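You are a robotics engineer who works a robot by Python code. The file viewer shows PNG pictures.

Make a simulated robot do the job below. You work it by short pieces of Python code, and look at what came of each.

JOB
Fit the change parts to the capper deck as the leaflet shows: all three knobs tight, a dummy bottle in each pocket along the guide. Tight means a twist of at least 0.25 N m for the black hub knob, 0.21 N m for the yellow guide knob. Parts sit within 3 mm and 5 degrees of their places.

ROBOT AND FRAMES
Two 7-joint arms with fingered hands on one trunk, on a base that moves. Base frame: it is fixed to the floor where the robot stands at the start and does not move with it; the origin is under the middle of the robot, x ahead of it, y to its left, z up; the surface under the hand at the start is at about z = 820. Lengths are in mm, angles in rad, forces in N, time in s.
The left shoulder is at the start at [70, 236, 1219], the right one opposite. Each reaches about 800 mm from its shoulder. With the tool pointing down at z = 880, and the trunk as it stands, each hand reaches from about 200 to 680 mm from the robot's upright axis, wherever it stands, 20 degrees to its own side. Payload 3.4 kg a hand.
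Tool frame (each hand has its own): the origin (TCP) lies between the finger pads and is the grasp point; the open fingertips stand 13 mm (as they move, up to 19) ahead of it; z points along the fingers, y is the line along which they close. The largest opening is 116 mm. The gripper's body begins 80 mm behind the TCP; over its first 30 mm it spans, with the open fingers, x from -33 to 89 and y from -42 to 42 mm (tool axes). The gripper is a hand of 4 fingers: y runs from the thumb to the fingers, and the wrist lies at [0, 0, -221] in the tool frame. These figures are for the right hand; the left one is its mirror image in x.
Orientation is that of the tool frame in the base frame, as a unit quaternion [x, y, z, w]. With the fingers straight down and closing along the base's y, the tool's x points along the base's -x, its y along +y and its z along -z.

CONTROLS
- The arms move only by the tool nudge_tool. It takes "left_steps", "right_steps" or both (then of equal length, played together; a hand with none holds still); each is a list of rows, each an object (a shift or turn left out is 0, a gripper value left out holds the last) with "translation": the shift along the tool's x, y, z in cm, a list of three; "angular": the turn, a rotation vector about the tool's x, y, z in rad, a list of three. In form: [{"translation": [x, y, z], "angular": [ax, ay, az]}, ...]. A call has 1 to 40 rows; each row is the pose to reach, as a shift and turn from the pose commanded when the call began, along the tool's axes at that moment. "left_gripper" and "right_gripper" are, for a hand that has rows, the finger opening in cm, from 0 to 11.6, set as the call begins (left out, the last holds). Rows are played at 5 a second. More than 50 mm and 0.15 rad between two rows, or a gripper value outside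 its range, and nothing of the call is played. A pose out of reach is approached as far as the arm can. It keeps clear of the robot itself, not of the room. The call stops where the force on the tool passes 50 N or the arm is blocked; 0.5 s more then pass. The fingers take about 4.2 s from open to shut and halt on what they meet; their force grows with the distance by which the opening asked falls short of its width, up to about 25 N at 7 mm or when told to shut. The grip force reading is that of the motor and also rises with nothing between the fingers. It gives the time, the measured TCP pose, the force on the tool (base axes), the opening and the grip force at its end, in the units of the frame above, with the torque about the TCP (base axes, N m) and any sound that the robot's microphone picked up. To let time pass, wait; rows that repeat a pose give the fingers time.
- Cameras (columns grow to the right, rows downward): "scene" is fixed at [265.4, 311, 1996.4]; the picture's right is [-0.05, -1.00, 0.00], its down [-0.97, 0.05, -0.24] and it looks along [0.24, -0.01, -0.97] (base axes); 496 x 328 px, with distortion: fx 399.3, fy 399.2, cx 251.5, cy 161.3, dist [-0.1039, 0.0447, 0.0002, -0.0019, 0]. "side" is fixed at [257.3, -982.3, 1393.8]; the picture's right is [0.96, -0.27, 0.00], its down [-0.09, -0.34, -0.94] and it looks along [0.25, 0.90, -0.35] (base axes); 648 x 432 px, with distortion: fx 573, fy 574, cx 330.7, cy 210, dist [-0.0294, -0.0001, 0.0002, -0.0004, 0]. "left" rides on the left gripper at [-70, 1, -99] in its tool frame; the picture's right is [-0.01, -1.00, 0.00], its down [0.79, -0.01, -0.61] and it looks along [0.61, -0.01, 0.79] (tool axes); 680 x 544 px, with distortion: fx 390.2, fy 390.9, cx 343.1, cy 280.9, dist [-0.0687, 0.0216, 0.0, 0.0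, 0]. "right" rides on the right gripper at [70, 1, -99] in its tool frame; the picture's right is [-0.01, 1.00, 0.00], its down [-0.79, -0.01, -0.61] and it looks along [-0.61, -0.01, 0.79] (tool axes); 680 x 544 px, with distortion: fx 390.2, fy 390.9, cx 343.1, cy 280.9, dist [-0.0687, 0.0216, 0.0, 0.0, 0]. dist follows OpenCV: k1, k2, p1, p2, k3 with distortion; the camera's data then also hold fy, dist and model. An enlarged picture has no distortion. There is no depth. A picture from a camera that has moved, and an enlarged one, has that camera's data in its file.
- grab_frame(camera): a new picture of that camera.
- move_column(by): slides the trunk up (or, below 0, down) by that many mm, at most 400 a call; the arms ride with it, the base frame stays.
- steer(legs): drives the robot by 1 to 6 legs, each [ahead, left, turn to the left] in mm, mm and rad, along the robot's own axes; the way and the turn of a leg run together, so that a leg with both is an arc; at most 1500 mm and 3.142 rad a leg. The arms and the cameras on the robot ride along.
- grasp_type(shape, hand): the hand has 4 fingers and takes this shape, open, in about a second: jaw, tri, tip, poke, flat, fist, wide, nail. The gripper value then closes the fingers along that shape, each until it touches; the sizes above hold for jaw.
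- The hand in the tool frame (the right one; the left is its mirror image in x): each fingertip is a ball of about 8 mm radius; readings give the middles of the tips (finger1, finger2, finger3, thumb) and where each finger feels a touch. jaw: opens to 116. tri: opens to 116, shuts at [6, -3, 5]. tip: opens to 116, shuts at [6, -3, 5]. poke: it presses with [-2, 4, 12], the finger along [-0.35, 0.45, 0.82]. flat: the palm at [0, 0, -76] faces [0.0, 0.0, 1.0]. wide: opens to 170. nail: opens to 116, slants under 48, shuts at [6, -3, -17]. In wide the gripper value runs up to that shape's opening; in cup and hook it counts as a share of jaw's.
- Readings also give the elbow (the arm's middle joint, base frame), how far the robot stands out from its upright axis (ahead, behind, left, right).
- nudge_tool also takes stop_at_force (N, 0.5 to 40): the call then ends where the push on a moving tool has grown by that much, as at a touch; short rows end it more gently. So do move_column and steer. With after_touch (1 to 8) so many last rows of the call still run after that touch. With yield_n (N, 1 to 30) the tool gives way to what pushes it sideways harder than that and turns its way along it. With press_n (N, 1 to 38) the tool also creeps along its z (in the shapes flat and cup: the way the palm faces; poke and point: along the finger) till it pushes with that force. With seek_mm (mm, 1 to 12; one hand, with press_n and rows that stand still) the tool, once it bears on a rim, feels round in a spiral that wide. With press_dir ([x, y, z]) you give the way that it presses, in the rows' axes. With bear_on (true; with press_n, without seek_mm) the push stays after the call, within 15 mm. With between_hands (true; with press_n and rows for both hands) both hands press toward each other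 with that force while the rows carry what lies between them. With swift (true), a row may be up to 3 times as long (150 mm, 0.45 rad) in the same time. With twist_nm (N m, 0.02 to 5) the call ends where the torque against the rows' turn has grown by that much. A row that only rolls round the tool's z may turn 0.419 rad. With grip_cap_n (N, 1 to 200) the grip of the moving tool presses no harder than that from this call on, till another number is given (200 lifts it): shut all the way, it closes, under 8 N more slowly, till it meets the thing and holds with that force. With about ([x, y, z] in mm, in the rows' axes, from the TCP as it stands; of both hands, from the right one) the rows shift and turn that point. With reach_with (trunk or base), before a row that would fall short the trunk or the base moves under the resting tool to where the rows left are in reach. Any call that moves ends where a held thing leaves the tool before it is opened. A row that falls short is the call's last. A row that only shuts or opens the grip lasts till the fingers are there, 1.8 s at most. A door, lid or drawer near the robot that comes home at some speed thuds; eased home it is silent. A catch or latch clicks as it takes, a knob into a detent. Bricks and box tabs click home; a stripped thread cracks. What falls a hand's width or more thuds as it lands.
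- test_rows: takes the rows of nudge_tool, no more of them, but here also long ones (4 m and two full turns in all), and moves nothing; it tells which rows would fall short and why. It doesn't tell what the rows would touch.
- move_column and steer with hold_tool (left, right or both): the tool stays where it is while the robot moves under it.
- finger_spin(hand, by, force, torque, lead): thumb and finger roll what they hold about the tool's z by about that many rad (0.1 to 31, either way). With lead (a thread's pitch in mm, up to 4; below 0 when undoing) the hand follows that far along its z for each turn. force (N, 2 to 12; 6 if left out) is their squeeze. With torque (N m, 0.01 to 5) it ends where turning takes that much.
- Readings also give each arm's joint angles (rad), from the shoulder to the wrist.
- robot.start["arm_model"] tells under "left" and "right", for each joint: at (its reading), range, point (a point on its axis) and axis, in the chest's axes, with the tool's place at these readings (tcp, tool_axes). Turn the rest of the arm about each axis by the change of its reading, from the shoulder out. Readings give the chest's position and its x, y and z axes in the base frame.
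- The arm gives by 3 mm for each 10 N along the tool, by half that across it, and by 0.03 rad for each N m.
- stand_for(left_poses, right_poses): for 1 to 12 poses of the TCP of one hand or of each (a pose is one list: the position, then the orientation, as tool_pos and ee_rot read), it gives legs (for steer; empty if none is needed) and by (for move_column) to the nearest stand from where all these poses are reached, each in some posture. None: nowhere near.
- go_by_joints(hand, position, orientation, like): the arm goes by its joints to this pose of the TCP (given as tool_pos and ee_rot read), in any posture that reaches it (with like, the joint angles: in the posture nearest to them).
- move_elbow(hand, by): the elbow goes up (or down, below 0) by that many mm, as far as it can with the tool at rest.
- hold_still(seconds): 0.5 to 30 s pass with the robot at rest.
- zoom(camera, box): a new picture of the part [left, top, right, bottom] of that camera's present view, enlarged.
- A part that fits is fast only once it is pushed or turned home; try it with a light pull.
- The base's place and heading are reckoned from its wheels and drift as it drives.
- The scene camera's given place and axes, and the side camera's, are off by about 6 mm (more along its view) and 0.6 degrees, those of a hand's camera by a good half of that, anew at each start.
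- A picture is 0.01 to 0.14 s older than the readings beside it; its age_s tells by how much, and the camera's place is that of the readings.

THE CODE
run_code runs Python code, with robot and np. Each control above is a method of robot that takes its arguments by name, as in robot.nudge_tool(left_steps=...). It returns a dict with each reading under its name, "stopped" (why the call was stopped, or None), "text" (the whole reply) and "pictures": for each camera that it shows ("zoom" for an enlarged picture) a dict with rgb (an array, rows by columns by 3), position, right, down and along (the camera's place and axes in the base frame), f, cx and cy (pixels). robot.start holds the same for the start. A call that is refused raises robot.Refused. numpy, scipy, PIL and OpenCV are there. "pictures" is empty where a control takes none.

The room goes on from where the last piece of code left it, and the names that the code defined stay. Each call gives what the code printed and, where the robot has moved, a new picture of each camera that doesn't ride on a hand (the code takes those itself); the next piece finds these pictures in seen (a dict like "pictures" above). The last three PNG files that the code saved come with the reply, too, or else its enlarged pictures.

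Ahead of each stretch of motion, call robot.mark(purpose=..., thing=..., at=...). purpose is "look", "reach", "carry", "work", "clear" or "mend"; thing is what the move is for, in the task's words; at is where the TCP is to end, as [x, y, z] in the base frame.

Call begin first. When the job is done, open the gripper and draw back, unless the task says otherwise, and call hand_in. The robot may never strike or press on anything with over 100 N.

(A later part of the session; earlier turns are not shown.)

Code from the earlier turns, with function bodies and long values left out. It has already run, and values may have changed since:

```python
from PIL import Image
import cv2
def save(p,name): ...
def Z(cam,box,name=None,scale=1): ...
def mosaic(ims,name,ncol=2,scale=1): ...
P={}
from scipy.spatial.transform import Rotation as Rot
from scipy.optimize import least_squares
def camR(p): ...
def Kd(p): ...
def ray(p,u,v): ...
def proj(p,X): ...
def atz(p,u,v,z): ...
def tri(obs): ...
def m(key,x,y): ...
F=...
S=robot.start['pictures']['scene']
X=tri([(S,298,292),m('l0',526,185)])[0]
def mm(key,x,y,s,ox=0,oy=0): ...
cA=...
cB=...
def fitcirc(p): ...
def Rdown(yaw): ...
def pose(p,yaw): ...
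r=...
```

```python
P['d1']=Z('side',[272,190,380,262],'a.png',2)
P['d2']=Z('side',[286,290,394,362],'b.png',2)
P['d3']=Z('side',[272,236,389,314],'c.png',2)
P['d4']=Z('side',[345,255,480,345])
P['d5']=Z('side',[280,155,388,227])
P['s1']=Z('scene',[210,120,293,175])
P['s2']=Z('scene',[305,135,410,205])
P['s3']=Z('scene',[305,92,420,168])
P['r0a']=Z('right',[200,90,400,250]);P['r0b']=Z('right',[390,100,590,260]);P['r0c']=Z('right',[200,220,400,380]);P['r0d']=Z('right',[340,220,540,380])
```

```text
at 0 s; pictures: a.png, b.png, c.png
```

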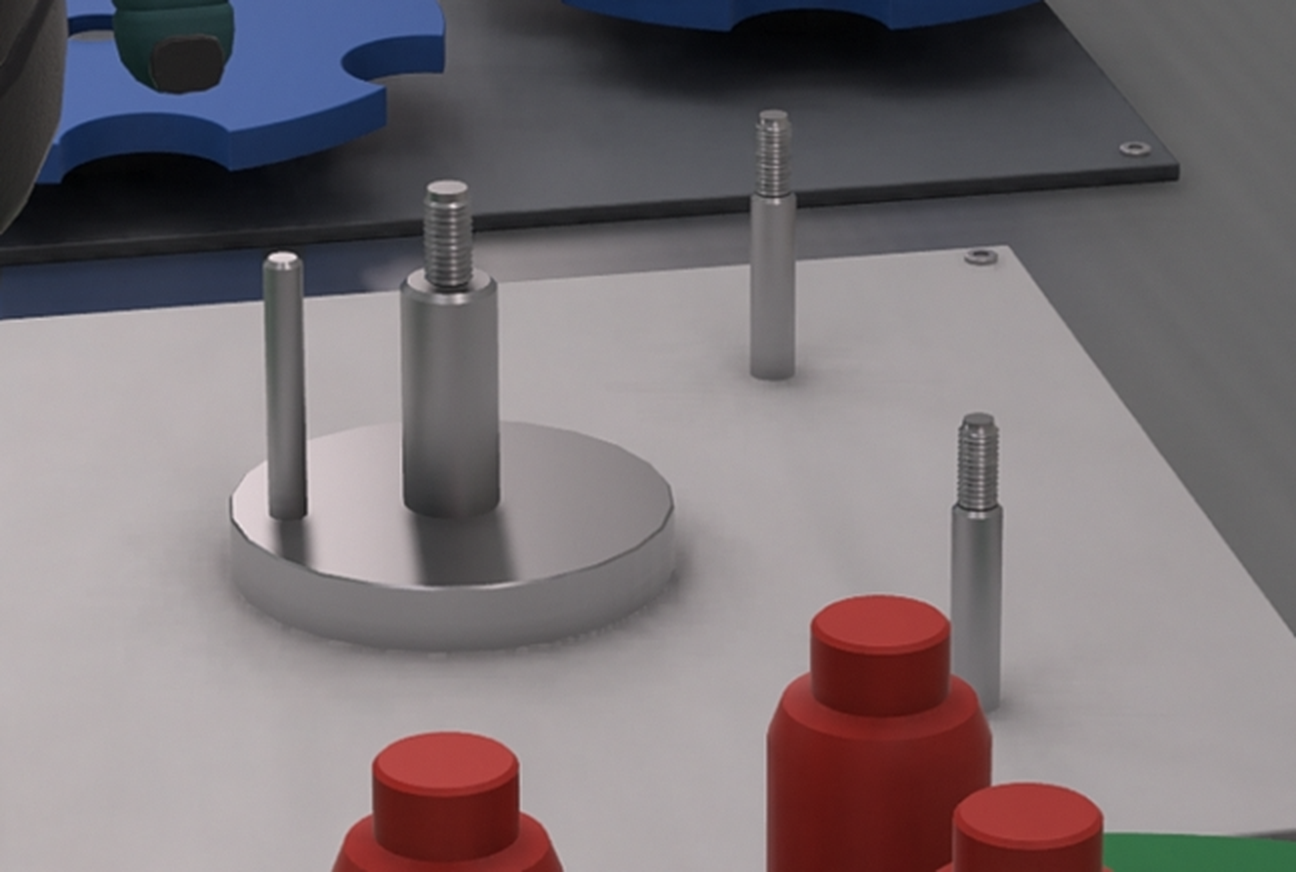

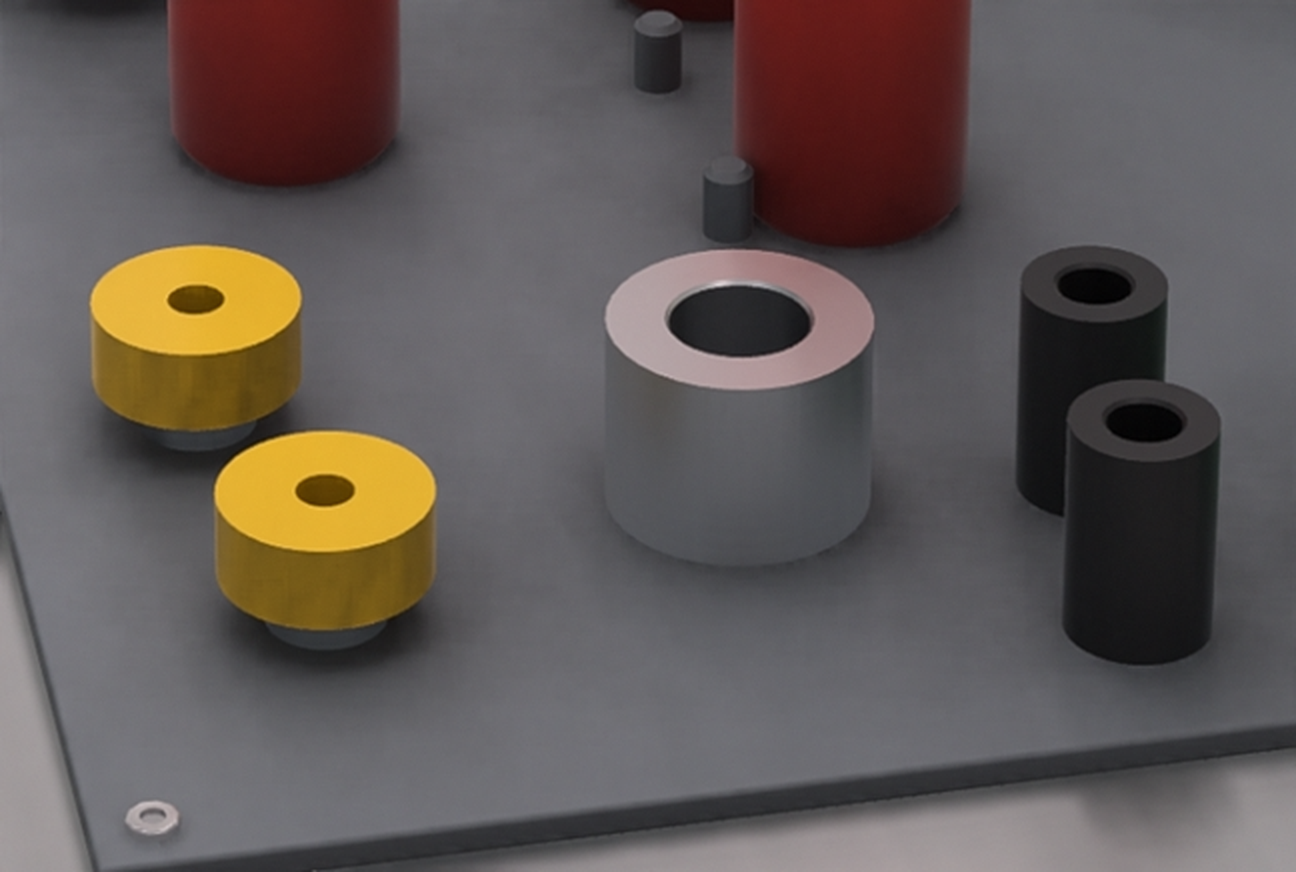

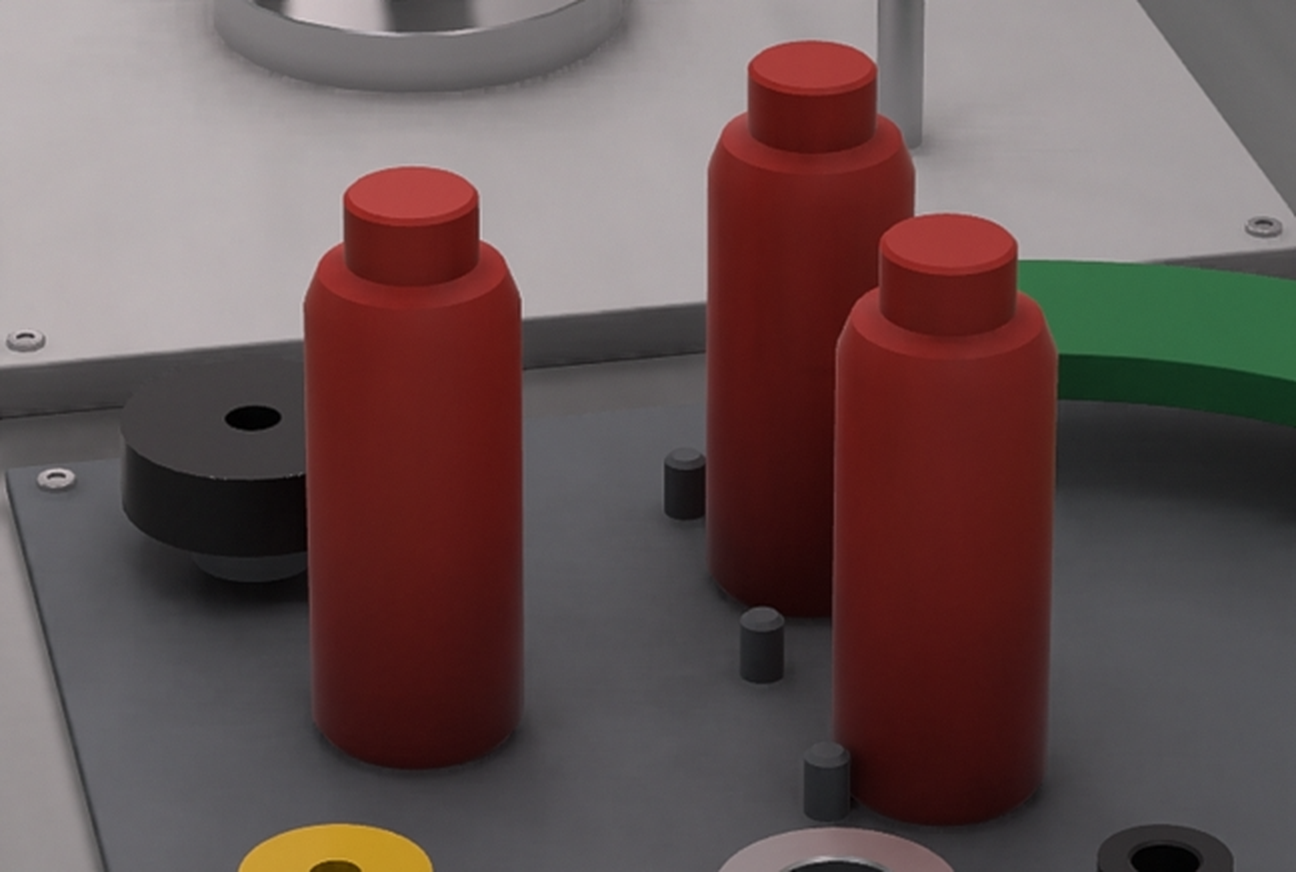

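```python
X0={k:tri(v[:2])[0] for k,v in F.items()}
def zon(key,x,y,name,front=0):
    o,r=ray(*mm(key,x,y,2)); c=X0[name][:2]; t=((c-o[:2])@r[:2])/(r[:2]@r[:2]); t-=front/np.linalg.norm(r[:2]); return round((o+t*r)[2],1)
def wid(key,x1,x2,name):
    p=P[key]; return round((x2-x1)/2/p['f']*((X0[name]-p['position'])@p['along']),1)
print('hub',zon('d1',446,187,'hub'),'shoulder',zon('d1',449,281,'hub'),zon('d1',449,304,'hub',10),'flange',zon('d1',451,516,'hub',10),zon('d1',451,588,'hub',45),'deck',zon('d1',451,646,'hub',45),'d',wid('d1',402,498,'hub'),wid('d1',424,472,'hub'),wid('d1',230,675,'hub'))
print('pin',zon('d1',283,258,'pin'),wid('d1',264,304,'pin'))
print('postL',zon('d1',773,116,'postL'),zon('d1',773,193,'postL'),zon('d1',773,379,'postL',5),wid('d1',751,796,'postL'),wid('d1',755,792,'postL'))
print('postR',zon('d1',978,420,'postR'),zon('d1',978,508,'postR'),wid('d1',952,1002,'postR'))
print('y2',zon('d2',325,490,'y2'),wid('d2',215,436,'y2'),zon('d2',325,630,'y2',16),zon('d2',325,649,'y2',9),wid('d2',265,388,'y2'),wid('d2',295,355,'y2'))
print('sp',zon('d2',740,318,'sp'),wid('d2',606,874,'sp'),wid('d2',670,810,'sp'),zon('d2',740,565,'sp',20))
print('sl',zon('d2',1145,419,'sl2'),wid('d2',1068,1221,'sl2'),wid('d2',1107,1183,'sl2'),zon('d2',1138,663,'sl2',11))
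print('b3',zon('d3',411,193,'b3'),wid('d3',344,479,'b3'),wid('d3',305,521,'b3'),zon('d3',411,285,'b3',12),zon('d3',418,768,'b3',18))
print('kB',zon('d3',253,417,'kB'),2*wid('d3',121,253,'kB'),zon('d3',253,557,'kB',25),zon('d3',253,582,'kB',12),2*wid('d3',192,257,'kB'))
AM=robot.start['arm_model']
def fk(h,q,elb=False):
    M=AM[h]; R=np.eye(3); t=np.zeros(3); pts=[]
    for i in range(7):
        a=np.array(M['axis'][i]); a=a/np.linalg.norm(a); p=np.array(M['point'][i]); pts.append(R@p+t)
        Ri=Rot.from_rotvec(a*(q[i]-M['at'][i])).as_matrix(); t=t+R@(p-Ri@p); R=R@Ri
    T=np.array(M['tool_axes']).T
    return (R@np.array(M['tcp'])+t,R@T)+((pts,) if elb else ())
def ik(h,p,R,q0,chest,w=0.3):
    rg=np.array(AM[h]['range']); p=np.array(p)-chest
    def f(q):
        a,b=fk(h,q); return np.r_[a-p,200*Rot.from_matrix(b@R.as_matrix().T).as_rotvec(),w*(q-q0)]
    s=least_squares(f,np.clip(q0,rg[:,0]+.02,rg[:,1]-.02),bounds=(rg[:,0],rg[:,1])); return s.x,np.linalg.norm(s.fun[:6])
ch=np.array([200,290,1290.])
q=np.array(AM['left']['at']); q[6]=2.2
for n,p,y in [('B',[534,593,840],207),('hub',[554,297,840],177),('hubhi',[554,297,930],177),('A',[729,653,840],137)]:
    s,e=ik('left',p,Rdown(np.radians(y)),q,ch); print(n,s,round(e,2),fk('left',s,1)[2][3]+ch)
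q=np.array(AM['right']['at'])
for n,z in [('sp',850),('kB',850),('sl2',855),('y2',845),('postL',890),('postR',890),('hub',915),('b1',1020)]:
    s,e=ik('right',[*X0[n][:2],z],Rdown(0),q,ch); print(n,s,round(e,2),fk('right',s,1)[2][3]+ch)
```

```text
hub 919.1 shoulder 898.7 897.5 flange 851.0 849.9 deck 837.2 d 19.5 9.8 90.4
pin 906.4 8.1
postL 896.8 878.9 836.9 9.9 8.1
postR 896.6 878.1 9.7
y2 851.0 32.1 837.8 830.0 17.9 8.7
sp 859.5 40.0 20.9 829.5
sl 864.0 22.1 11.0 830.2
b3 933.2 23.5 37.5 921.2 829.9
kB 857.8 49.4 841.6 829.5 24.4
B [-1.15  2.57  0.07  1.97 -1.47  0.27  3.  ] 14.72 [ 489.01  672.54 1358.72]
hub [-1.15  2.57  0.59  2.2  -1.71  0.46  3.  ] 145.29 [ 494.03  660.81 1366.12]
hubhi [-1.15  2.57  0.79  2.21 -1.59  0.67  3.  ] 93.41 [ 494.76  657.06 1370.46]
A [-1.15  2.57  0.14  1.54 -0.79  0.39  1.05] 66.76 [ 489.92  670.88 1359.34]
sp [ 0.88  1.51 -1.59  1.91  1.25 -0.93 -1.07] 0.0 [ 301.71 -218.22 1260.68]
kB [ 0.8   1.18 -1.63  2.27  0.81 -1.21 -0.33] 0.0 [ 359.65 -188.73 1197.22]
sl2 [ 0.89  1.43 -1.5   1.64  1.41 -0.98 -1.31] 0.0 [ 320.31 -213.69 1249.28]
y2 [ 0.87  1.69 -1.73  2.04  1.17 -0.79 -1.06] 0.0 [ 261.38 -221.93 1288.68]
postL [ 1.11 -0.14 -1.54  1.    1.13 -1.41 -0.41] 0.0 [ 506.51  119.94 1172.5 ]
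postR [ 1.03  0.52 -1.47  1.64  1.1  -1.44 -0.45] 0.0 [ 485.01  -57.85 1164.18]
hub [ 1.04  0.31 -1.53  1.79  1.05 -1.56 -0.1 ] 0.0 [ 500.06   -2.02 1154.71]
b1 [ 1.11  1.27 -1.25  2.24  1.39 -1.56 -0.62] 0.0 [ 367.75 -199.73 1249.87]
at 0 s; pictures: none, as the robot has not moved
```

```python
def cond(h,q):
    J=np.zeros((6,7)); p0,R0=fk(h,q)
    for i in range(7):
        d=np.zeros(7); d[i]=1e-4; p,R=fk(h,q+d); J[:,i]=np.r_[(p-p0)/1e-4/300,Rot.from_matrix(R@R0.T).as_rotvec()/1e-4]
    return round(np.linalg.svd(J)[1][-1],2)
for ch in [np.array([190,290,1219.]),np.array([200,290,1320.])]:
    print(ch)
    for q in [np.array([-.5,2.1,.4,2,-1,1.2,2.2]),np.array([.6,.7,-1,1.8,-1,1.3,2.2])]:
        for n,p,y in [('B',[534,593,840],207),('hub',[554,297,840],177),('hubhi',[554,297,930],177),('A',[729,653,840],137)]:
            s,e=ik('left',p,Rdown(np.radians(y)),q,ch); print('L',n,s,round(e,2),fk('left',s,1)[2][3]+ch,cond('left',s))
    q=np.array([.6,.7,-1,1.8,1,-1.5,-.3])
    for n,z in [('sp',850),('kB',850),('sl2',855),('y2',845),('postL',870),('postR',870),('hub',915),('b1',1020),('b3',1020)]:
        s,e=ik('right',[*X0[n][:2],z],Rdown(0),q,ch); print('R',n,s,round(e,2),fk('right',s,1)[2][3]+ch,cond('right',s))
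```

```text
[ 190.  290. 1219.]
L B [-0.88  2.57  0.01  2.14 -1.42  0.37  3.  ] 2.76 [ 452.01  673.8  1344.12] 0.15
L hub [-1.15  2.57  0.74  2.19 -1.63  0.62  3.  ] 104.1 [ 484.66  657.88 1298.39] 0.22
L hubhi [-1.15  2.57  0.99  2.18 -1.48  0.88  3.  ] 64.99 [ 484.74  654.04 1304.29] 0.32
L A [-1.15  2.57  0.25  1.38 -0.74  0.64  0.98] 25.49 [ 481.21  668.28 1289.57] 0.27
L B [ 0.55  1.33 -1.03  2.15 -2.01  1.31  2.85] 0.0 [ 315.47  785.41 1152.15] 0.39
L hub [ 0.96  0.35 -1.45  1.79 -2.15  1.59  2.92] 0.0 [ 478.14  592.24 1070.08] 0.44
L hubhi [ 1.13  0.36 -1.37  1.91 -1.95  1.74  3.  ] 0.0 [ 500.51  594.58 1111.75] 0.46
L A [ 1.08  0.85 -1.29  1.16 -1.82  1.36  1.12] 0.0 [ 438.5   712.72 1132.34] 0.29
R sp [-0.43  0.99  0.26  2.03  1.   -1.61 -1.32] 0.0 [ 222.61 -179.59 1076.44] 0.28
R kB [ 0.46  1.23 -1.06  2.42  0.94 -1.46 -0.43] 0.0 [ 321.8  -195.8  1121.42] 0.35
R sl2 [ 0.56  1.52 -0.97  1.76  1.44 -1.18 -1.32] 0.0 [ 291.17 -218.84 1195.29] 0.35
R y2 [ 0.59  1.86 -1.3   2.18  1.36 -0.88 -1.13] 0.0 [ 235.53 -217.27 1264.96] 0.3
R postL [ 1.01 -0.16 -1.22  1.06  0.88 -1.64 -0.48] 0.0 [ 488.21  123.38 1087.71] 0.27
R postR [ 0.87  0.47 -1.12  1.68  0.97 -1.71 -0.54] 0.0 [ 461.44  -46.58 1064.3 ] 0.43
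R hub [ 0.89  0.24 -1.19  1.85  0.96 -1.89 -0.19] 0.0 [ 475.31   14.1  1056.3 ] 0.47
R b1 [ 0.84  1.11 -0.69  2.21  1.44 -1.91 -0.63] 0.0 [ 374.15 -184.28 1144.12] 0.35
R b3 [ 0.99  1.64 -0.9   2.51  1.67 -1.6  -0.68] 0.44 [ 270.69 -221.39 1231.16] 0.29
[ 200.  290. 1320.]
L B [-1.15  2.57  0.02  1.97 -1.48  0.2   3.  ] 36.64 [ 488.43  673.55 1388.4 ] 0.09
L hub [-1.15  2.57  0.53  2.19 -1.74  0.41  3.  ] 165.54 [ 493.72  661.89 1395.11] 0.14
L hubhi [-1.15  2.57  0.71  2.21 -1.64  0.59  3.  ] 109.04 [ 494.58  658.38 1398.78] 0.21
L A [-1.15  2.57  0.1   1.58 -0.82  0.31  1.08] 89.71 [ 489.51  671.64 1389.04] 0.24
L B [ 0.4   1.17 -1.11  1.92 -2.2   1.13  2.84] 0.0 [ 329.98  767.39 1206.26] 0.38
L hub [ 0.8   0.3  -1.53  1.57 -2.31  1.4   2.84] 0.0 [ 461.48  578.57 1133.28] 0.41
L hubhi [ 0.93  0.35 -1.46  1.8  -2.18  1.59  2.93] 0.0 [ 482.51  593.21 1163.48] 0.45
L A [ 0.98  0.71 -1.4   0.9  -1.79  1.12  1.03] 0.0 [ 457.96  681.13 1198.32] 0.21
R sp [ 0.38  1.43 -1.12  1.82  1.19 -0.92 -1.08] 0.0 [ 302.99 -213.85 1264.18] 0.31
R kB [ 0.34  1.1  -1.21  2.17  0.7  -1.26 -0.46] 0.0 [ 326.81 -178.53 1184.24] 0.41
R sl2 [ 0.4   1.33 -0.99  1.56  1.31 -1.01 -1.34] 0.0 [ 316.14 -206.81 1244.48] 0.32
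R y2 [ 0.34  1.6  -1.28  1.95  1.14 -0.71 -1.02] 0.0 [ 281.16 -221.2  1304.72] 0.25
R postL [ 0.88 -0.24 -1.28  0.81  0.79 -1.4  -0.56] 0.0 [ 472.75  143.53 1161.53] 0.2
R postR [ 0.74  0.43 -1.21  1.51  0.84 -1.49 -0.6 ] 0.0 [ 450.58  -35.96 1135.56] 0.39
R hub [ 0.73  0.26 -1.29  1.73  0.77 -1.68 -0.27] 0.0 [ 454.18    9.76 1123.2 ] 0.45
R b1 [ 0.65  1.18 -0.85  2.22  1.23 -1.63 -0.66] 0.0 [ 358.17 -191.13 1232.15] 0.36
R b3 [ 0.64  1.62 -1.    2.51  1.31 -1.33 -0.64] 0.0 [ 285.44 -221.38 1321.23] 0.3
at 0 s; pictures: none, as the robot has not moved
```

```python
ST={'r':robot.start}
def upd(r):
    if 'left_tool_pos' in r: ST['r']=r
    return r
def show(r,h):
    R=Rot.from_quat(r[h+'_ee_rot']); e=(R*Rot.from_quat([0,1,0,0]).inv()).as_euler('ZYX',degrees=True)
    print('t',r['time'],h,'pos',np.array(r[h+'_tool_pos']),'ypr',e,'F',r[h+'_ft_force'],'T',r[h+'_wrist_torque'],'open',r[h+'_opening'],'gf',r[h+'_gripper_force'],'stopped',r['stopped'])
for k in ['l0']: P[k]['tool']=(np.array(robot.start['left_tool_pos']),np.array(robot.start['left_ee_rot']))
for k in ['r0','r0a','r0b','r0c','r0d']: P[k]['tool']=(np.array(robot.start['right_tool_pos']),np.array(robot.start['right_ee_rot']))
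robot.mark(purpose='reach',thing='lower star wheel',at=[534,593,840])
r=upd(robot.move_column(by=70)); print(r['stopped'])
r=upd(robot.steer(legs=[[185,310,0]])); print(r['text'])
def G(h,key,name=None,box=None,scale=2):
    p=robot.grab_frame(camera=h)['pictures'][h] if box is None else robot.zoom(camera=h,box=[int(b) for b in box])['pictures']['zoom']
    p['cam']=h
    if h in('left','right'): p['tool']=(np.array(ST['r'][h+'_tool_pos']),np.array(ST['r'][h+'_ee_rot']))
    P[key]=p
    if name:
        im=Image.fromarray(p['rgb'].astype(np.uint8)); im.resize((int(im.width*scale),int(im.height*scale)),Image.LANCZOS).save(name)
    return p
G('left','l1','a.png'); G('right','r1','b.png');
```

```text
None
time: 4.4
left_tool_pos: [571.4, 584.0, 1201.9]
left_ee_rot: [0.003, 1.0, 0.001, -0.001]
left_ft_force: [1.0, 0.6, -0.5]
left_wrist_torque: [-0.03, -0.02, -0.03]
left_opening: 115.9
left_gripper_force: 0.0
left_shape: jaw
left_fingertips: [[-18.6, 65.8, 5.1], [19.3, 65.6, 5.9], [19.2, -66.2, 5.4], [-18.7, -66.2, 5.7]]
left_joint angles: [-0.225, 2.185, 0.476, 2.08, -0.956, 1.44, -0.883]
left_elbow: [317.2, 758.7, 1449.1]
right_tool_pos: [589.4, 233.4, 1175.1]
right_ee_rot: [0.005, 1.0, 0.0, -0.001]
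right_ft_force: [0.0, 0.1, 0.3]
right_wrist_torque: [0.03, -0.03, 0.01]
right_opening: 115.9
right_gripper_force: 0.1
right_shape: jaw
right_fingertips: [[18.9, 66.0, 5.3], [-19.6, 65.7, 5.5], [-19.1, -65.7, 4.5], [19.3, -65.6, 5.3]]
right_joint angles: [1.436, 0.469, -1.082, 1.887, 1.585, -2.014, -0.18]
right_elbow: [509.3, -29.9, 1266.0]
trunk travel left (down, up): [-795.0, 145.0]
robot x, y, heading: [188.4, 309.4, -0.008]
stands out: [480.0, 263.0, 530.0, 406.0]
chest position: [187.6, 309.4, 1286.6]
chest axes: [[1.0, -0.0088, -0.002], [0.0088, 1.0, -0.0002], [0.0021, 0.0002, 1.0]]
at 4 s; pictures: scene, side, a.png, b.png
```

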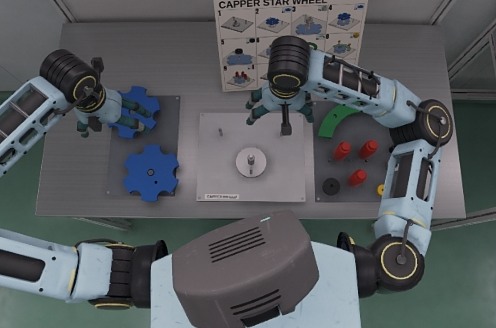

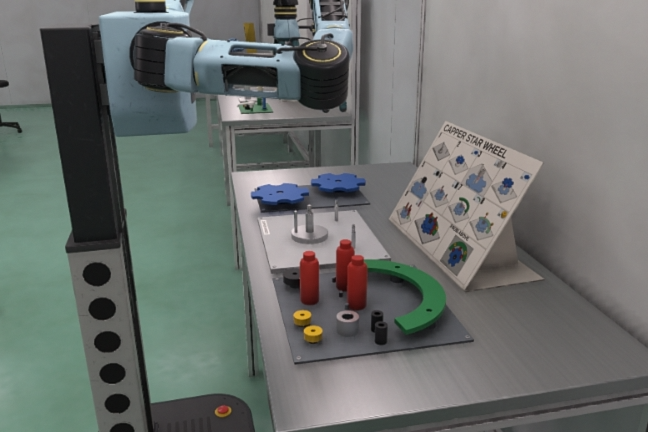

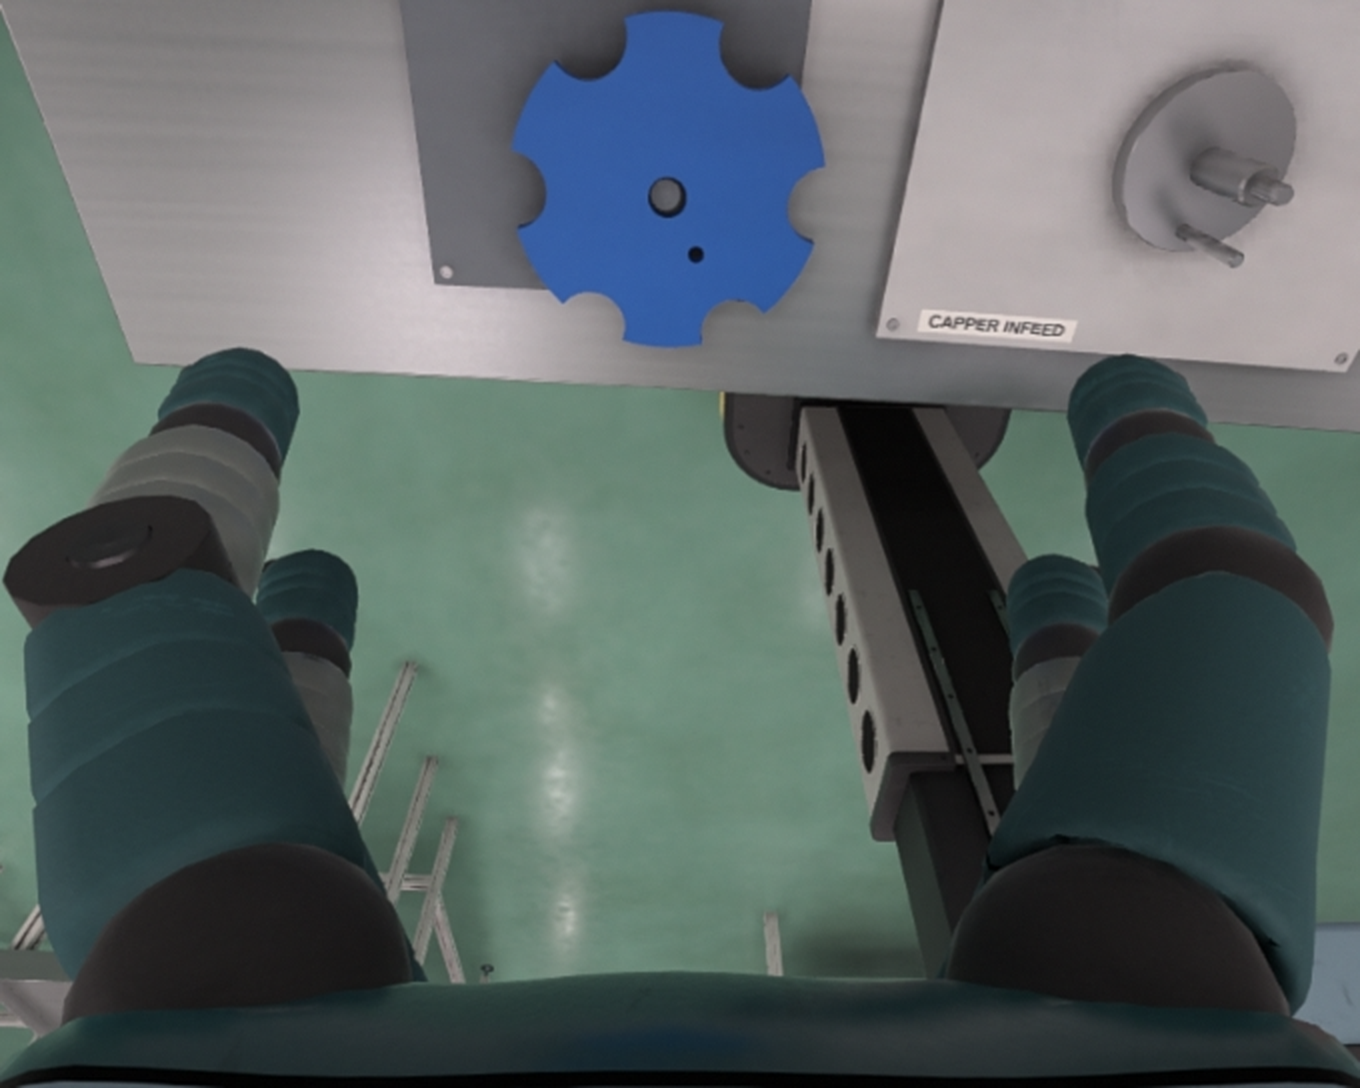

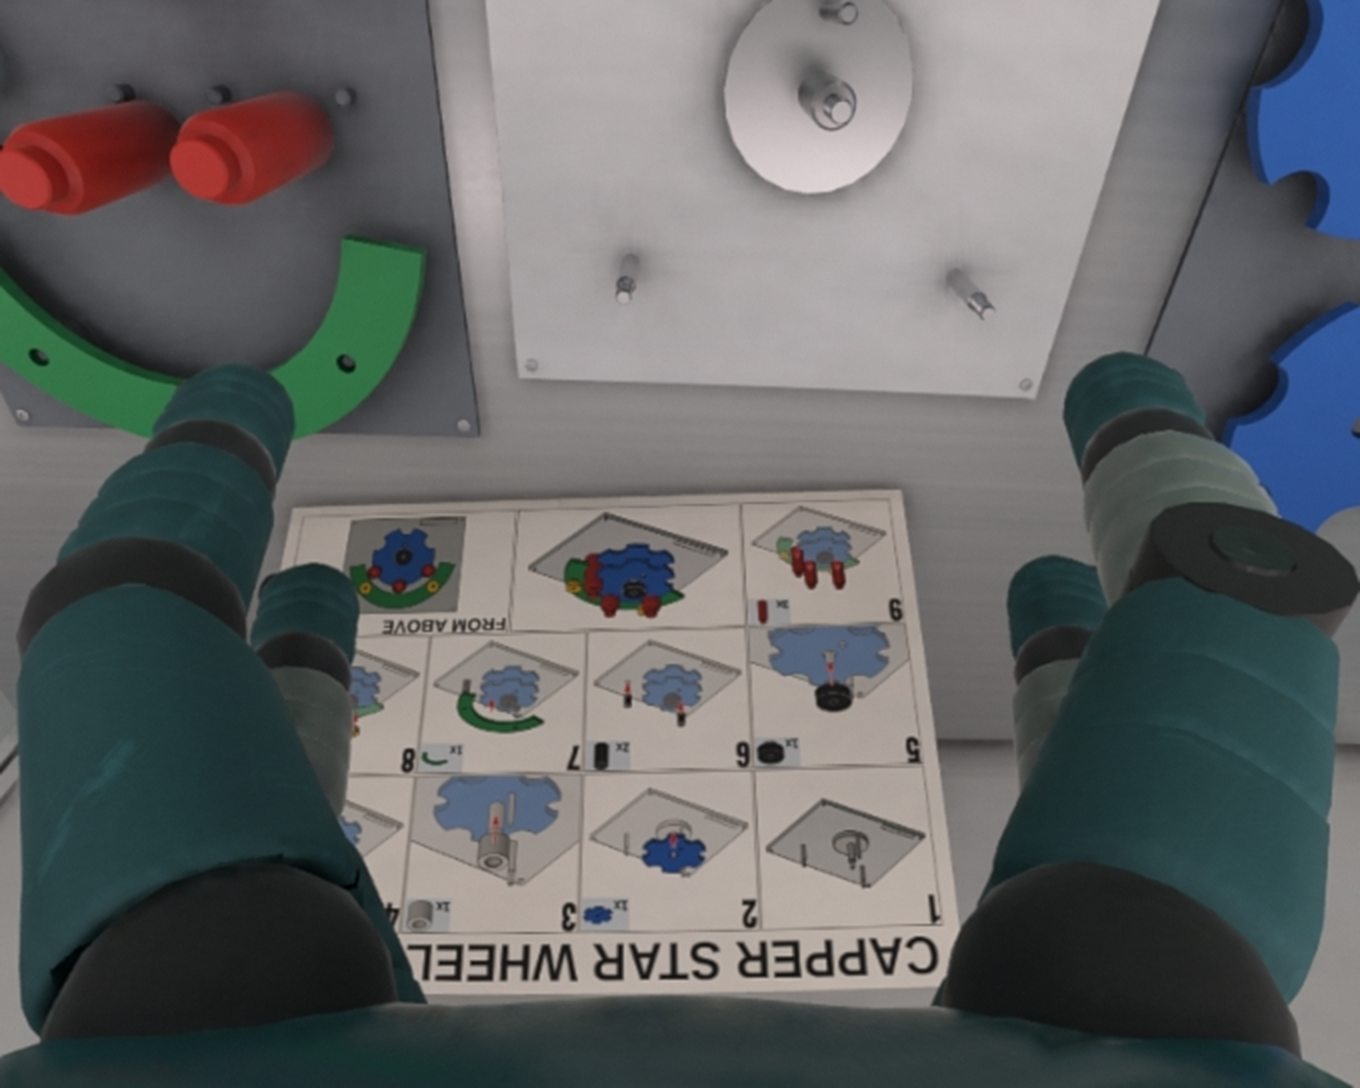

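```python
for k in ['l0','l1','r0','r1']:
    p=P[k]; R=Rot.from_quat(p['tool'][1]); print(k,R.inv().apply(p['position']-p['tool'][0]),np.degrees((R.inv()*Rot.from_matrix(camR(p))).as_rotvec()))
for k in P:
    if 'cam' not in P[k]: P[k]['cam']={'s':'scene','w':'scene','d':'side','l':'left','r':'right'}[k[0]]
for k in ['l0','r0','r0a','r0b','r0c','r0d']: P[k]['pre']=True
CAL={c:np.zeros(6) for c in ['scene','side','left','right']}; CAL['pre']=np.zeros(3)
def cal(p,C=None,dp=None):
    C=C or CAL; c=C[p['cam']]; R=p.get('_R')
    if R is None: R=p['_R']=camR(p)
    o=np.array(p['position'])+R@c[:3]; R=R@Rot.from_rotvec(c[3:]).as_matrix()
    if p.get('pre'):
        Q=Rot.from_rotvec([0,0,C['pre'][2]]).as_matrix(); o=Q@o+np.r_[C['pre'][:2],0]; R=Q@R
    if dp is not None:
        Q=Rot.from_rotvec(dp[3:]).as_matrix(); t=p['tool'][0]; o=t+Q@(o-t)+dp[:3]; R=Q@R
    q={k:p[k] for k in ('f','cx','cy','fy','dist','rgb') if k in p}; q.update(position=o,right=R[:,0],down=R[:,1],along=R[:,2]); return q
LM={k:v.copy() for k,v in X0.items()}
LM['whB']=np.array([534.4,593.1,859]); LM['whBpin']=np.array([504.1,577.8,859]); LM['deckNL']=atz(*m('sD',1011,488),837); LM['LtrayNL']=atz(*m('sL',243,493),829.5)
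RAD=dict(whA=10.5,whB=10.5,whApin=4.7,whBpin=4.7,postL=3,postR=3,hub=4,pin=2.8,gL=5.5,gR=5.5,b1=11,b2=11,b3=11,sl1=5.5,sl2=5.5,sp=20,kB=5.2,y1=4.3,y2=4.3)
def rect(p,X,half=15,res=0.125):
    n=int(2*half/res); g=(np.arange(n)-(n-1)/2)*res
    yy,xx=np.meshgrid(X[1]-g,X[0]-g); uv=proj(p,np.c_[xx.ravel(),yy.ravel(),np.full(n*n,X[2])]).reshape(n,n,2).astype(np.float32)
    return cv2.remap(p['rgb'].astype(np.uint8),uv[...,0],uv[...,1],cv2.INTER_CUBIC,borderMode=cv2.BORDER_REPLICATE)
from scipy.ndimage import map_coordinates, gaussian_filter
from scipy.optimize import minimize
def findcirc(im,rp,srch,guess=None,tol=.15):
    f=np.log(im.astype(float)+8); f=gaussian_filter(f,(1.5,1.5,0)); gy,gx=np.gradient(f,axis=(0,1)); n=im.shape[0]; c0=np.array([(n-1)/2]*2) if guess is None else np.array(guess,float)
    th=np.linspace(0,2*np.pi,64,endpoint=False); cs,sn=np.cos(th),np.sin(th)
    def sc(cx,cy,r):
        x=np.asarray(cx)[...,None]+r*cs; y=np.asarray(cy)[...,None]+r*sn; t=0; u=0
        for k in range(3):
            a=map_coordinates(gx[...,k],[y,x],order=1); b=map_coordinates(gy[...,k],[y,x],order=1); t=t+(a*cs+b*sn)**2; u=u+(-a*sn+b*cs)**2
        return np.sqrt(np.maximum(np.sqrt(t)-np.sqrt(u),0)).mean(-1)
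    g=np.arange(-srch,srch+1,1.5); cx,cy=np.meshgrid(c0[0]+g,c0[1]+g); best=None
    for r in (rp*(1-tol/2),rp,rp*(1+tol/2)):
        s=sc(cx,cy,r); i=np.unravel_index(s.argmax(),s.shape)
        if best is None or s[i]>best[0]: best=(s[i],cx[i],cy[i],r)
    o=minimize(lambda v:-sc(v[0],v[1],v[2])+max(0,abs(v[2]/rp-1)-tol),best[1:],method='Nelder-Mead',options=dict(xatol=.05,fatol=1e-5,initial_simplex=np.array(best[1:])+np.r_[np.zeros((1,3)),np.eye(3)]))
    return o.x,-o.fun
OBS={}
def sheet(tiles,name,ncol=6):
    tiles=[cv2.resize(t,(240,240)) for t in tiles]
    while len(tiles)%ncol and len(tiles)>ncol: tiles.append(tiles[0]*0)
    mosaic(tiles,name,ncol)
def pick(key,n,X=None,rad=None,srch=5,store=True,guess=None,tol=.15):
    X=LM[n] if X is None else np.array(X,float); rad=rad or RAD.get(n,3.7); half=max(12,rad+srch+2); res=half/120; p=cal(P[key])
    im=rect(p,X,half,res); c,s=findcirc(im,rad/res,srch/res,guess,tol); k=(im.shape[0]-1)/2
    Y=np.array([X[0]-(c[1]-k)*res,X[1]-(c[0]-k)*res,X[2]]); uv=proj(p,Y)[0]
    if store: OBS[(key,n)]=uv
    im=np.clip(im*(200/np.percentile(im,99)),0,255).astype(np.uint8).copy()
    for t in np.linspace(0,6.28,16,endpoint=False): cv2.circle(im,(int(round(c[0]+c[2]*np.cos(t))),int(round(c[1]+c[2]*np.sin(t)))),1,(0,255,0),-1)
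    cv2.putText(im,f'{key} r{c[2]*res:.1f}',(2,14),0,.45,(255,255,0),1); return im,Y,c[2]*res,uv
def zat(cam,key,X,full,k=6):
    uv=proj(cal(full),X)[0]; H,W=full['rgb'].shape[:2]
    if not(4<uv[0]<W-4 and 4<uv[1]<H-4): return None
    w,h=W/k,H/k; x0=np.clip(uv[0]-w/2,0,W-w); y0=np.clip(uv[1]-h/2,0,H-h)
    return G(cam,key,box=[x0,y0,x0+w,y0+h])
def survey(cam,tag,names,srch=5,k=6):
    full=G(cam,tag); T=[]
    for n in names:
        if zat(cam,tag+'_'+n,LM[n],full,k) is not None: T.append(pick(tag+'_'+n,n,srch=srch)[0])
    return T
T=survey('left','l1',['whB','whBpin','hub','pin','deckNL','deckNR','LtrayNL'],12)
T+=survey('right','r1',['hub','pin','postL','postR','deckFL','deckFR','RtFL','RtFR','gL','gR','b1','b2'],12)
sheet(T,'a.png')
T=survey('scene','S1',['whB','whBpin','hub','pin','postL','deckNL','deckNR','deckFL','LtrayNL','LtrayFR','RtNL','b1','b2','b3','kB'],4)
for key,ns in [('s1',['postR']),('wA',['whA','whApin']),('sD',['deckFR']),('s3',['RtFL','RtFR','gL','gR','sl1','sl2']),('s2',['sp'])]:
    for n in ns: T.append(pick(key,n,srch=4)[0])
sheet(T,'b.png',7)
```

```text
l0 [-68.6   0.4 -96.8] [-29.09  29.5  -87.04]
l1 [-71.01  -0.97 -99.44] [-28.9   29.43 -86.83]
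r0 [ 70.3   -0.3  -99.32] [-29.1  -29.62  86.86]
r1 [ 68.9    0.01 -99.26] [-29.12 -29.36  86.92]
at 4 s; pictures: a.png, b.png
```

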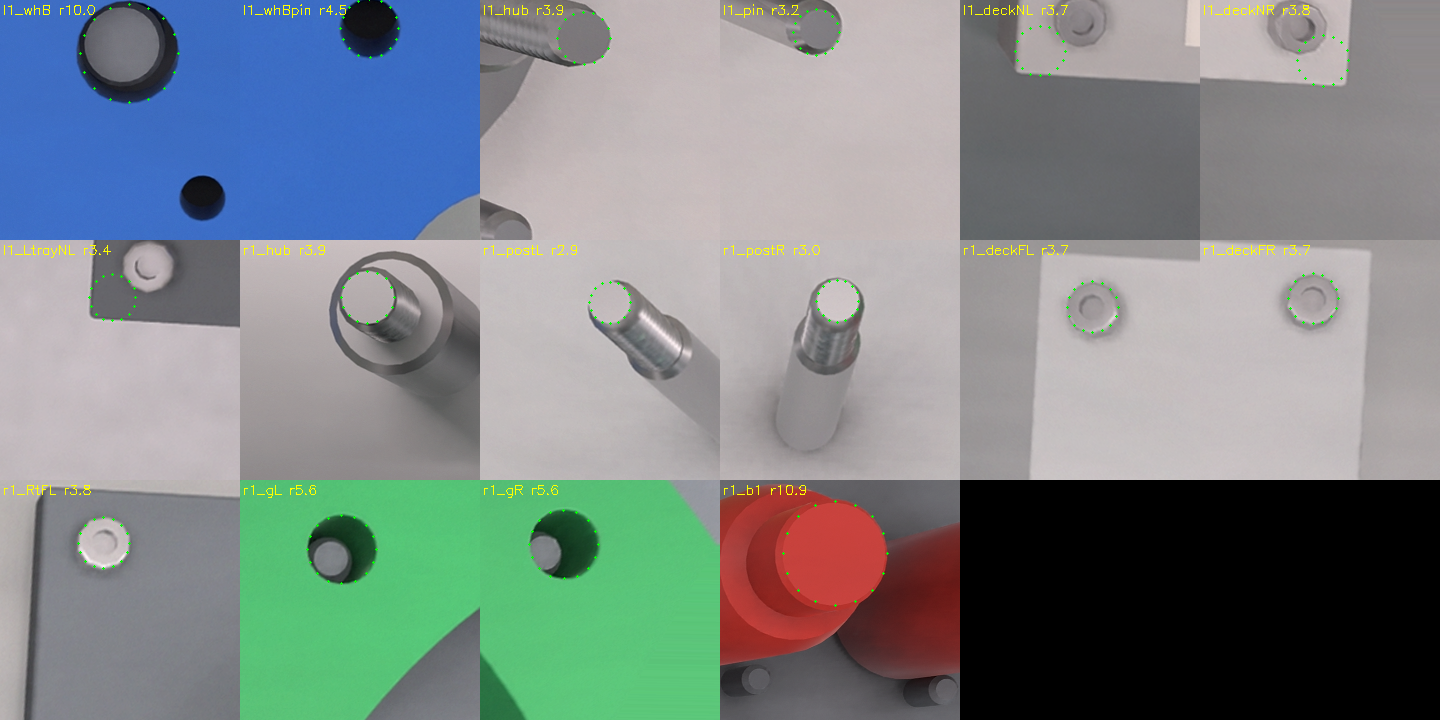

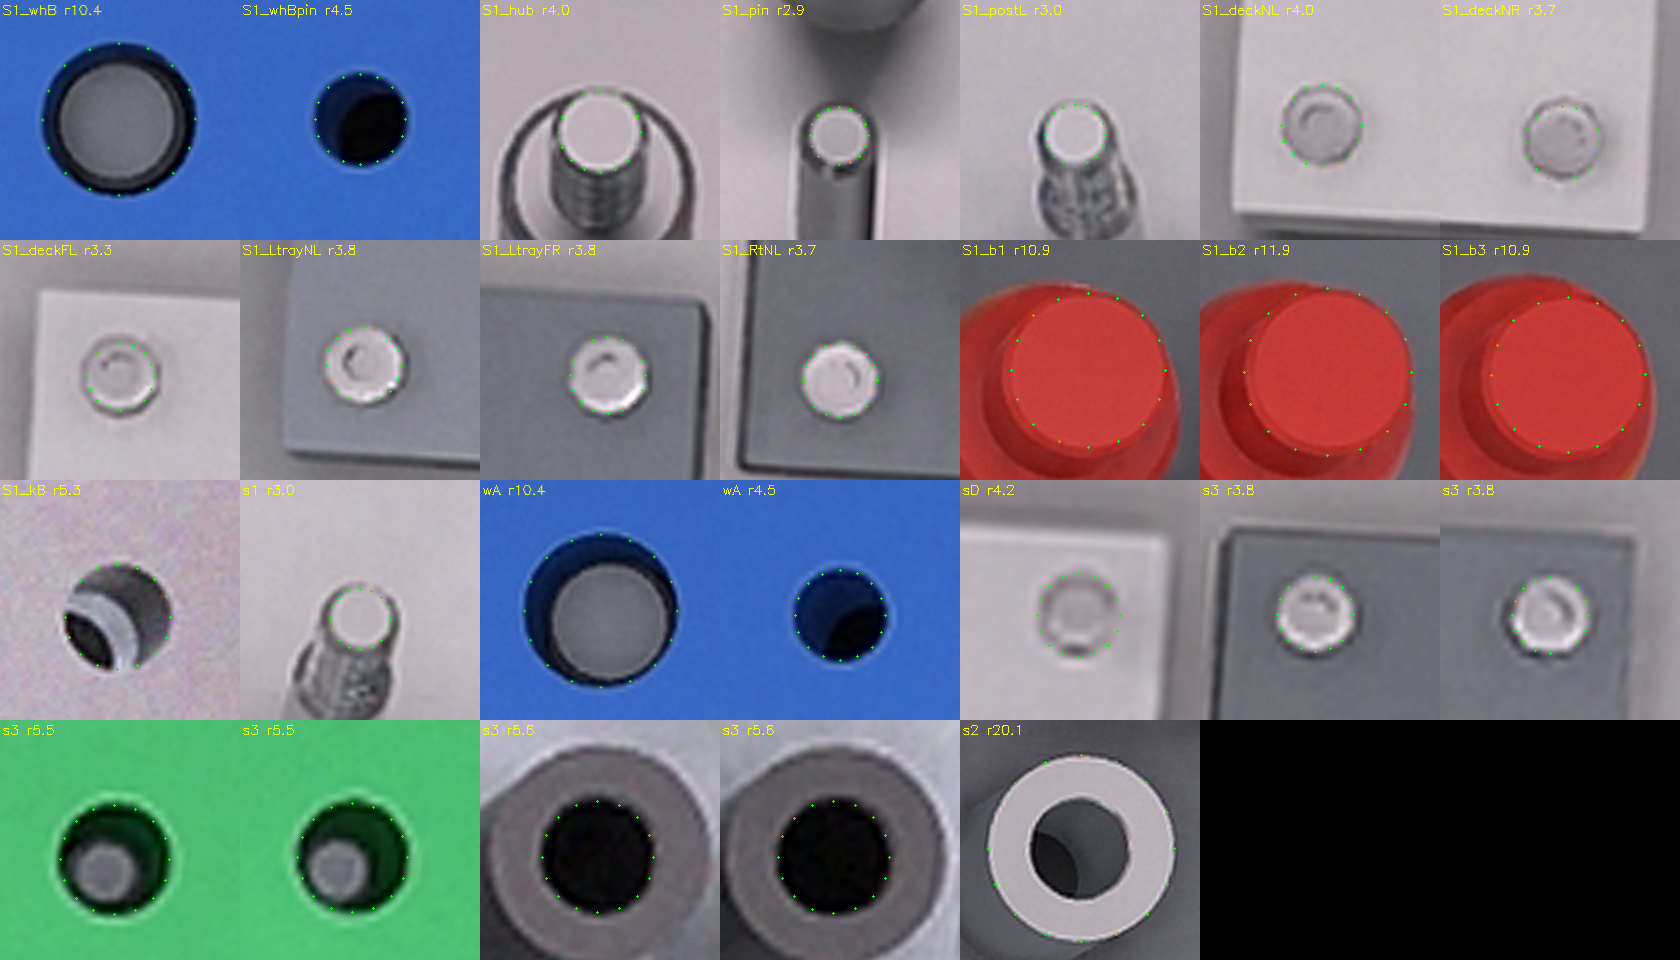

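```python
for n in ['deckNL','deckNR','LtrayNL','pin','whB']: OBS.pop(('l1_'+n,n))
OBS.pop(('S1_b2','b2'))
T=survey('side','D1',['whB','whBpin','whA','whApin','hub','pin','postL','postR','deckNR','deckFL','deckFR','LtrayFR','RtNL','RtNR','RtFR','gL','gR','b1','b2','b3','kB','sl1','sl2','sp','y1','y2'],4)
for key,ns in [('r0a',['RtNR','y1','y2','sp']),('r0b',['RtNL','kB','b3','deckNR']),('r0c',['sl1','sl2','gR','RtFR','b2']),('r0d',['gL','RtFL','b1'])]:
    for n in ns:
        o=[x for x in F[n] if x[0] is P['r0']][0]; T.append(pick(key,n,X=atz(*o,LM[n][2]),srch=3)[0])
for n in ['deckNL','deckNR','LtrayNL','whB']: T.append(pick('l1_'+n,n,X=LM[n]+[15,0,0],srch=4,tol=.04)[0])
sheet(T,'a.png',8)
def grp(k): return 'r0' if k.startswith('r0') else k.split('_')[0]
DP={}
from scipy.sparse import lil_matrix
def BA(verbose=True):
    cnt={}
    for (k,n) in OBS: cnt[n]=cnt.get(n,0)+1
    names=[n for n in cnt if cnt[n]>=2]; obs=[(k,n,uv) for (k,n),uv in OBS.items() if n in names]
    gs=sorted({grp(k) for k,n,_ in obs if 'tool' in P[k]}); cams=['scene','side','left','right']
    sg=np.r_[[6,6,10,.01,.01,.01]*2,[3,3,5,.006,.006,.006]*2,[8,8,.01],[.6,.6,.6,.002,.002,.002]*len(gs)]
    x0=np.r_[np.r_[np.concatenate([CAL[c] for c in cams]),CAL['pre'],np.concatenate([DP.get(g,np.zeros(6)) for g in gs])]/sg,np.concatenate([LM[n] for n in names])]; N=len(sg)
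    def un(x):
        y=x[:N]*sg; C={c:y[6*i:6*i+6] for i,c in enumerate(cams)}; C['pre']=y[24:27]
        return C,{g:y[27+6*i:33+6*i] for i,g in enumerate(gs)},{n:x[N+3*i:N+3*i+3] for i,n in enumerate(names)}
    def f(x):
        C,D,L=un(x); out=[]
        for k,n,uv in obs:
            p=cal(P[k],C,D.get(grp(k))); d=(L[n]-p['position'])@p['along']; s=.25 if n not in RAD else .15
            out.append((proj(p,L[n])[0]-uv)*d/p['f']/s)
        return np.r_[np.concatenate(out),x[:N]]
    S=lil_matrix((2*len(obs)+N,len(x0)),dtype=int)
    for i,(k,n,_) in enumerate(obs):
        j=6*cams.index(P[k]['cam']); S[2*i:2*i+2,j:j+6]=1; j=N+3*names.index(n); S[2*i:2*i+2,j:j+3]=1
        if P[k].get('pre'): S[2*i:2*i+2,24:27]=1
        if grp(k) in gs: j=27+6*gs.index(grp(k)); S[2*i:2*i+2,j:j+6]=1
    for i in range(N): S[2*len(obs)+i,i]=1
    from scipy.optimize._numdiff import approx_derivative
    s=least_squares(f,x0,jac=lambda x:approx_derivative(f,x,method='2-point',abs_step=1e-4,sparsity=S).toarray(),loss='soft_l1',f_scale=2,max_nfev=25)
    C,D,L=un(s.x); CAL.update(C); DP.update(D); LM.update({n:v.copy() for n,v in L.items()})
    sd=np.sqrt(np.diag(np.linalg.inv(s.jac.T@s.jac))); e=np.linalg.norm(s.fun[:2*len(obs)].reshape(-1,2),axis=1)
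    print('rms',np.sqrt((e**2).mean()).round(2),[(obs[i][0],obs[i][1],round(e[i],1)) for i in np.argsort(-e)[:4]])
    if verbose:
        for i,c in enumerate(cams): print(c,CAL[c][:3],CAL[c][3:]*1e3,'sd',(sd[:N]*sg)[6*i:6*i+3])
        for g in gs: print(g,DP[g][:3],DP[g][3:]*1e3)
        for i,n in enumerate(names):
            if verbose is True or n in verbose: print(n,LM[n],sd[N+3*i:N+3*i+3])
BA(); print(CAL['pre'])
```

```text
rms 0.87 [('r0a', 'RtNR', np.float64(3.3)), ('D1_RtNR', 'RtNR', np.float64(2.7)), ('r0b', 'b3', np.float64(2.6)), ('D1_b3', 'b3', np.float64(1.8))]
scene [-0.89 -1.43  0.7 ] [ 0.07  0.66 -1.4 ] sd [2.82 3.58 5.12]
side [ 0.3  -1.25  0.85] [-1.16 -1.19 -0.12] sd [4.28 4.   7.43]
left [-0.29  9.28  1.03] [-6.58 -1.85 -1.29] sd [2.4  4.39 2.99]
right [ 0.96 -3.8  -9.31] [ 2.61 -1.16  1.3 ] sd [2.15 2.62 3.95]
l1 [-0.27  0.01  0.19] [ 0.24  0.25 -0.01]
r0 [ 0.01 -0.    0.14] [ 1.76 -0.12  0.  ]
r1 [-0.2   0.04 -0.13] [-1.82  0.22 -0.23]
whBpin [505.34 577.59 858.85] [4.04 2.57 4.78]
hub [554.35 297.61 918.61] [3.68 2.36 4.27]
postL [647.63 383.62 896.58] [3.87 2.37 4.45]
postR [637.2  201.02 896.62] [3.73 2.58 4.3 ]
deckFL [714.07 439.57 836.66] [4.12 2.5  4.75]
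deckFR [696.89 137.52 836.54] [3.89 2.86 4.51]
RtFL [738.81  87.09 830.74] [3.95 3.04 4.54]
gL [682.95  35.43 859.36] [3.8  3.12 4.37]
gR [ 672.53 -147.43  859.48] [3.8  3.8  4.32]
b1 [566.08  30.67 932.91] [3.56 2.99 4.07]
whB [535.66 593.11 858.76] [4.07 2.61 4.8 ]
pin [520.29 299.35 906.38] [3.69 2.38 4.32]
deckNL [456.86 454.5  837.03] [3.95 2.44 4.76]
deckNR [439.38 152.29 836.83] [3.75 2.75 4.44]
LtrayNL [487.74 728.6  829.65] [4.3  3.05 5.18]
LtrayFR [778.66 518.97 829.94] [4.34 2.64 4.88]
RtNL [436.8  104.29 830.71] [3.75 2.89 4.41]
b3 [482.87  -4.38 933.13] [3.54 3.09 4.03]
kB [468.26  66.96 857.48] [3.68 2.96 4.29]
whA [730.22 653.41 858.33] [4.37 2.83 4.91]
whApin [705.35 676.74 858.47] [4.36 2.88 4.93]
RtFR [ 722.13 -205.2   830.96] [3.95 4.11 4.46]
sl1 [ 575.21 -138.78  863.29] [3.71 3.72 4.23]
sl2 [ 569.3  -176.74  863.35] [3.72 3.87 4.22]
sp [ 523.2  -128.01  859.78] [3.69 3.67 4.22]
RtNR [ 419.36 -187.68  831.2 ] [3.82 3.95 4.27]
b2 [566.62 -47.6  932.9 ] [3.56 3.27 4.04]
y1 [449.34 -86.6  850.91] [3.71 3.51 4.24]
y2 [ 455.64 -143.67  851.01] [3.73 3.73 4.22]
[ 1.62 -0.09  0.  ]
at 4 s; pictures: a.png
```

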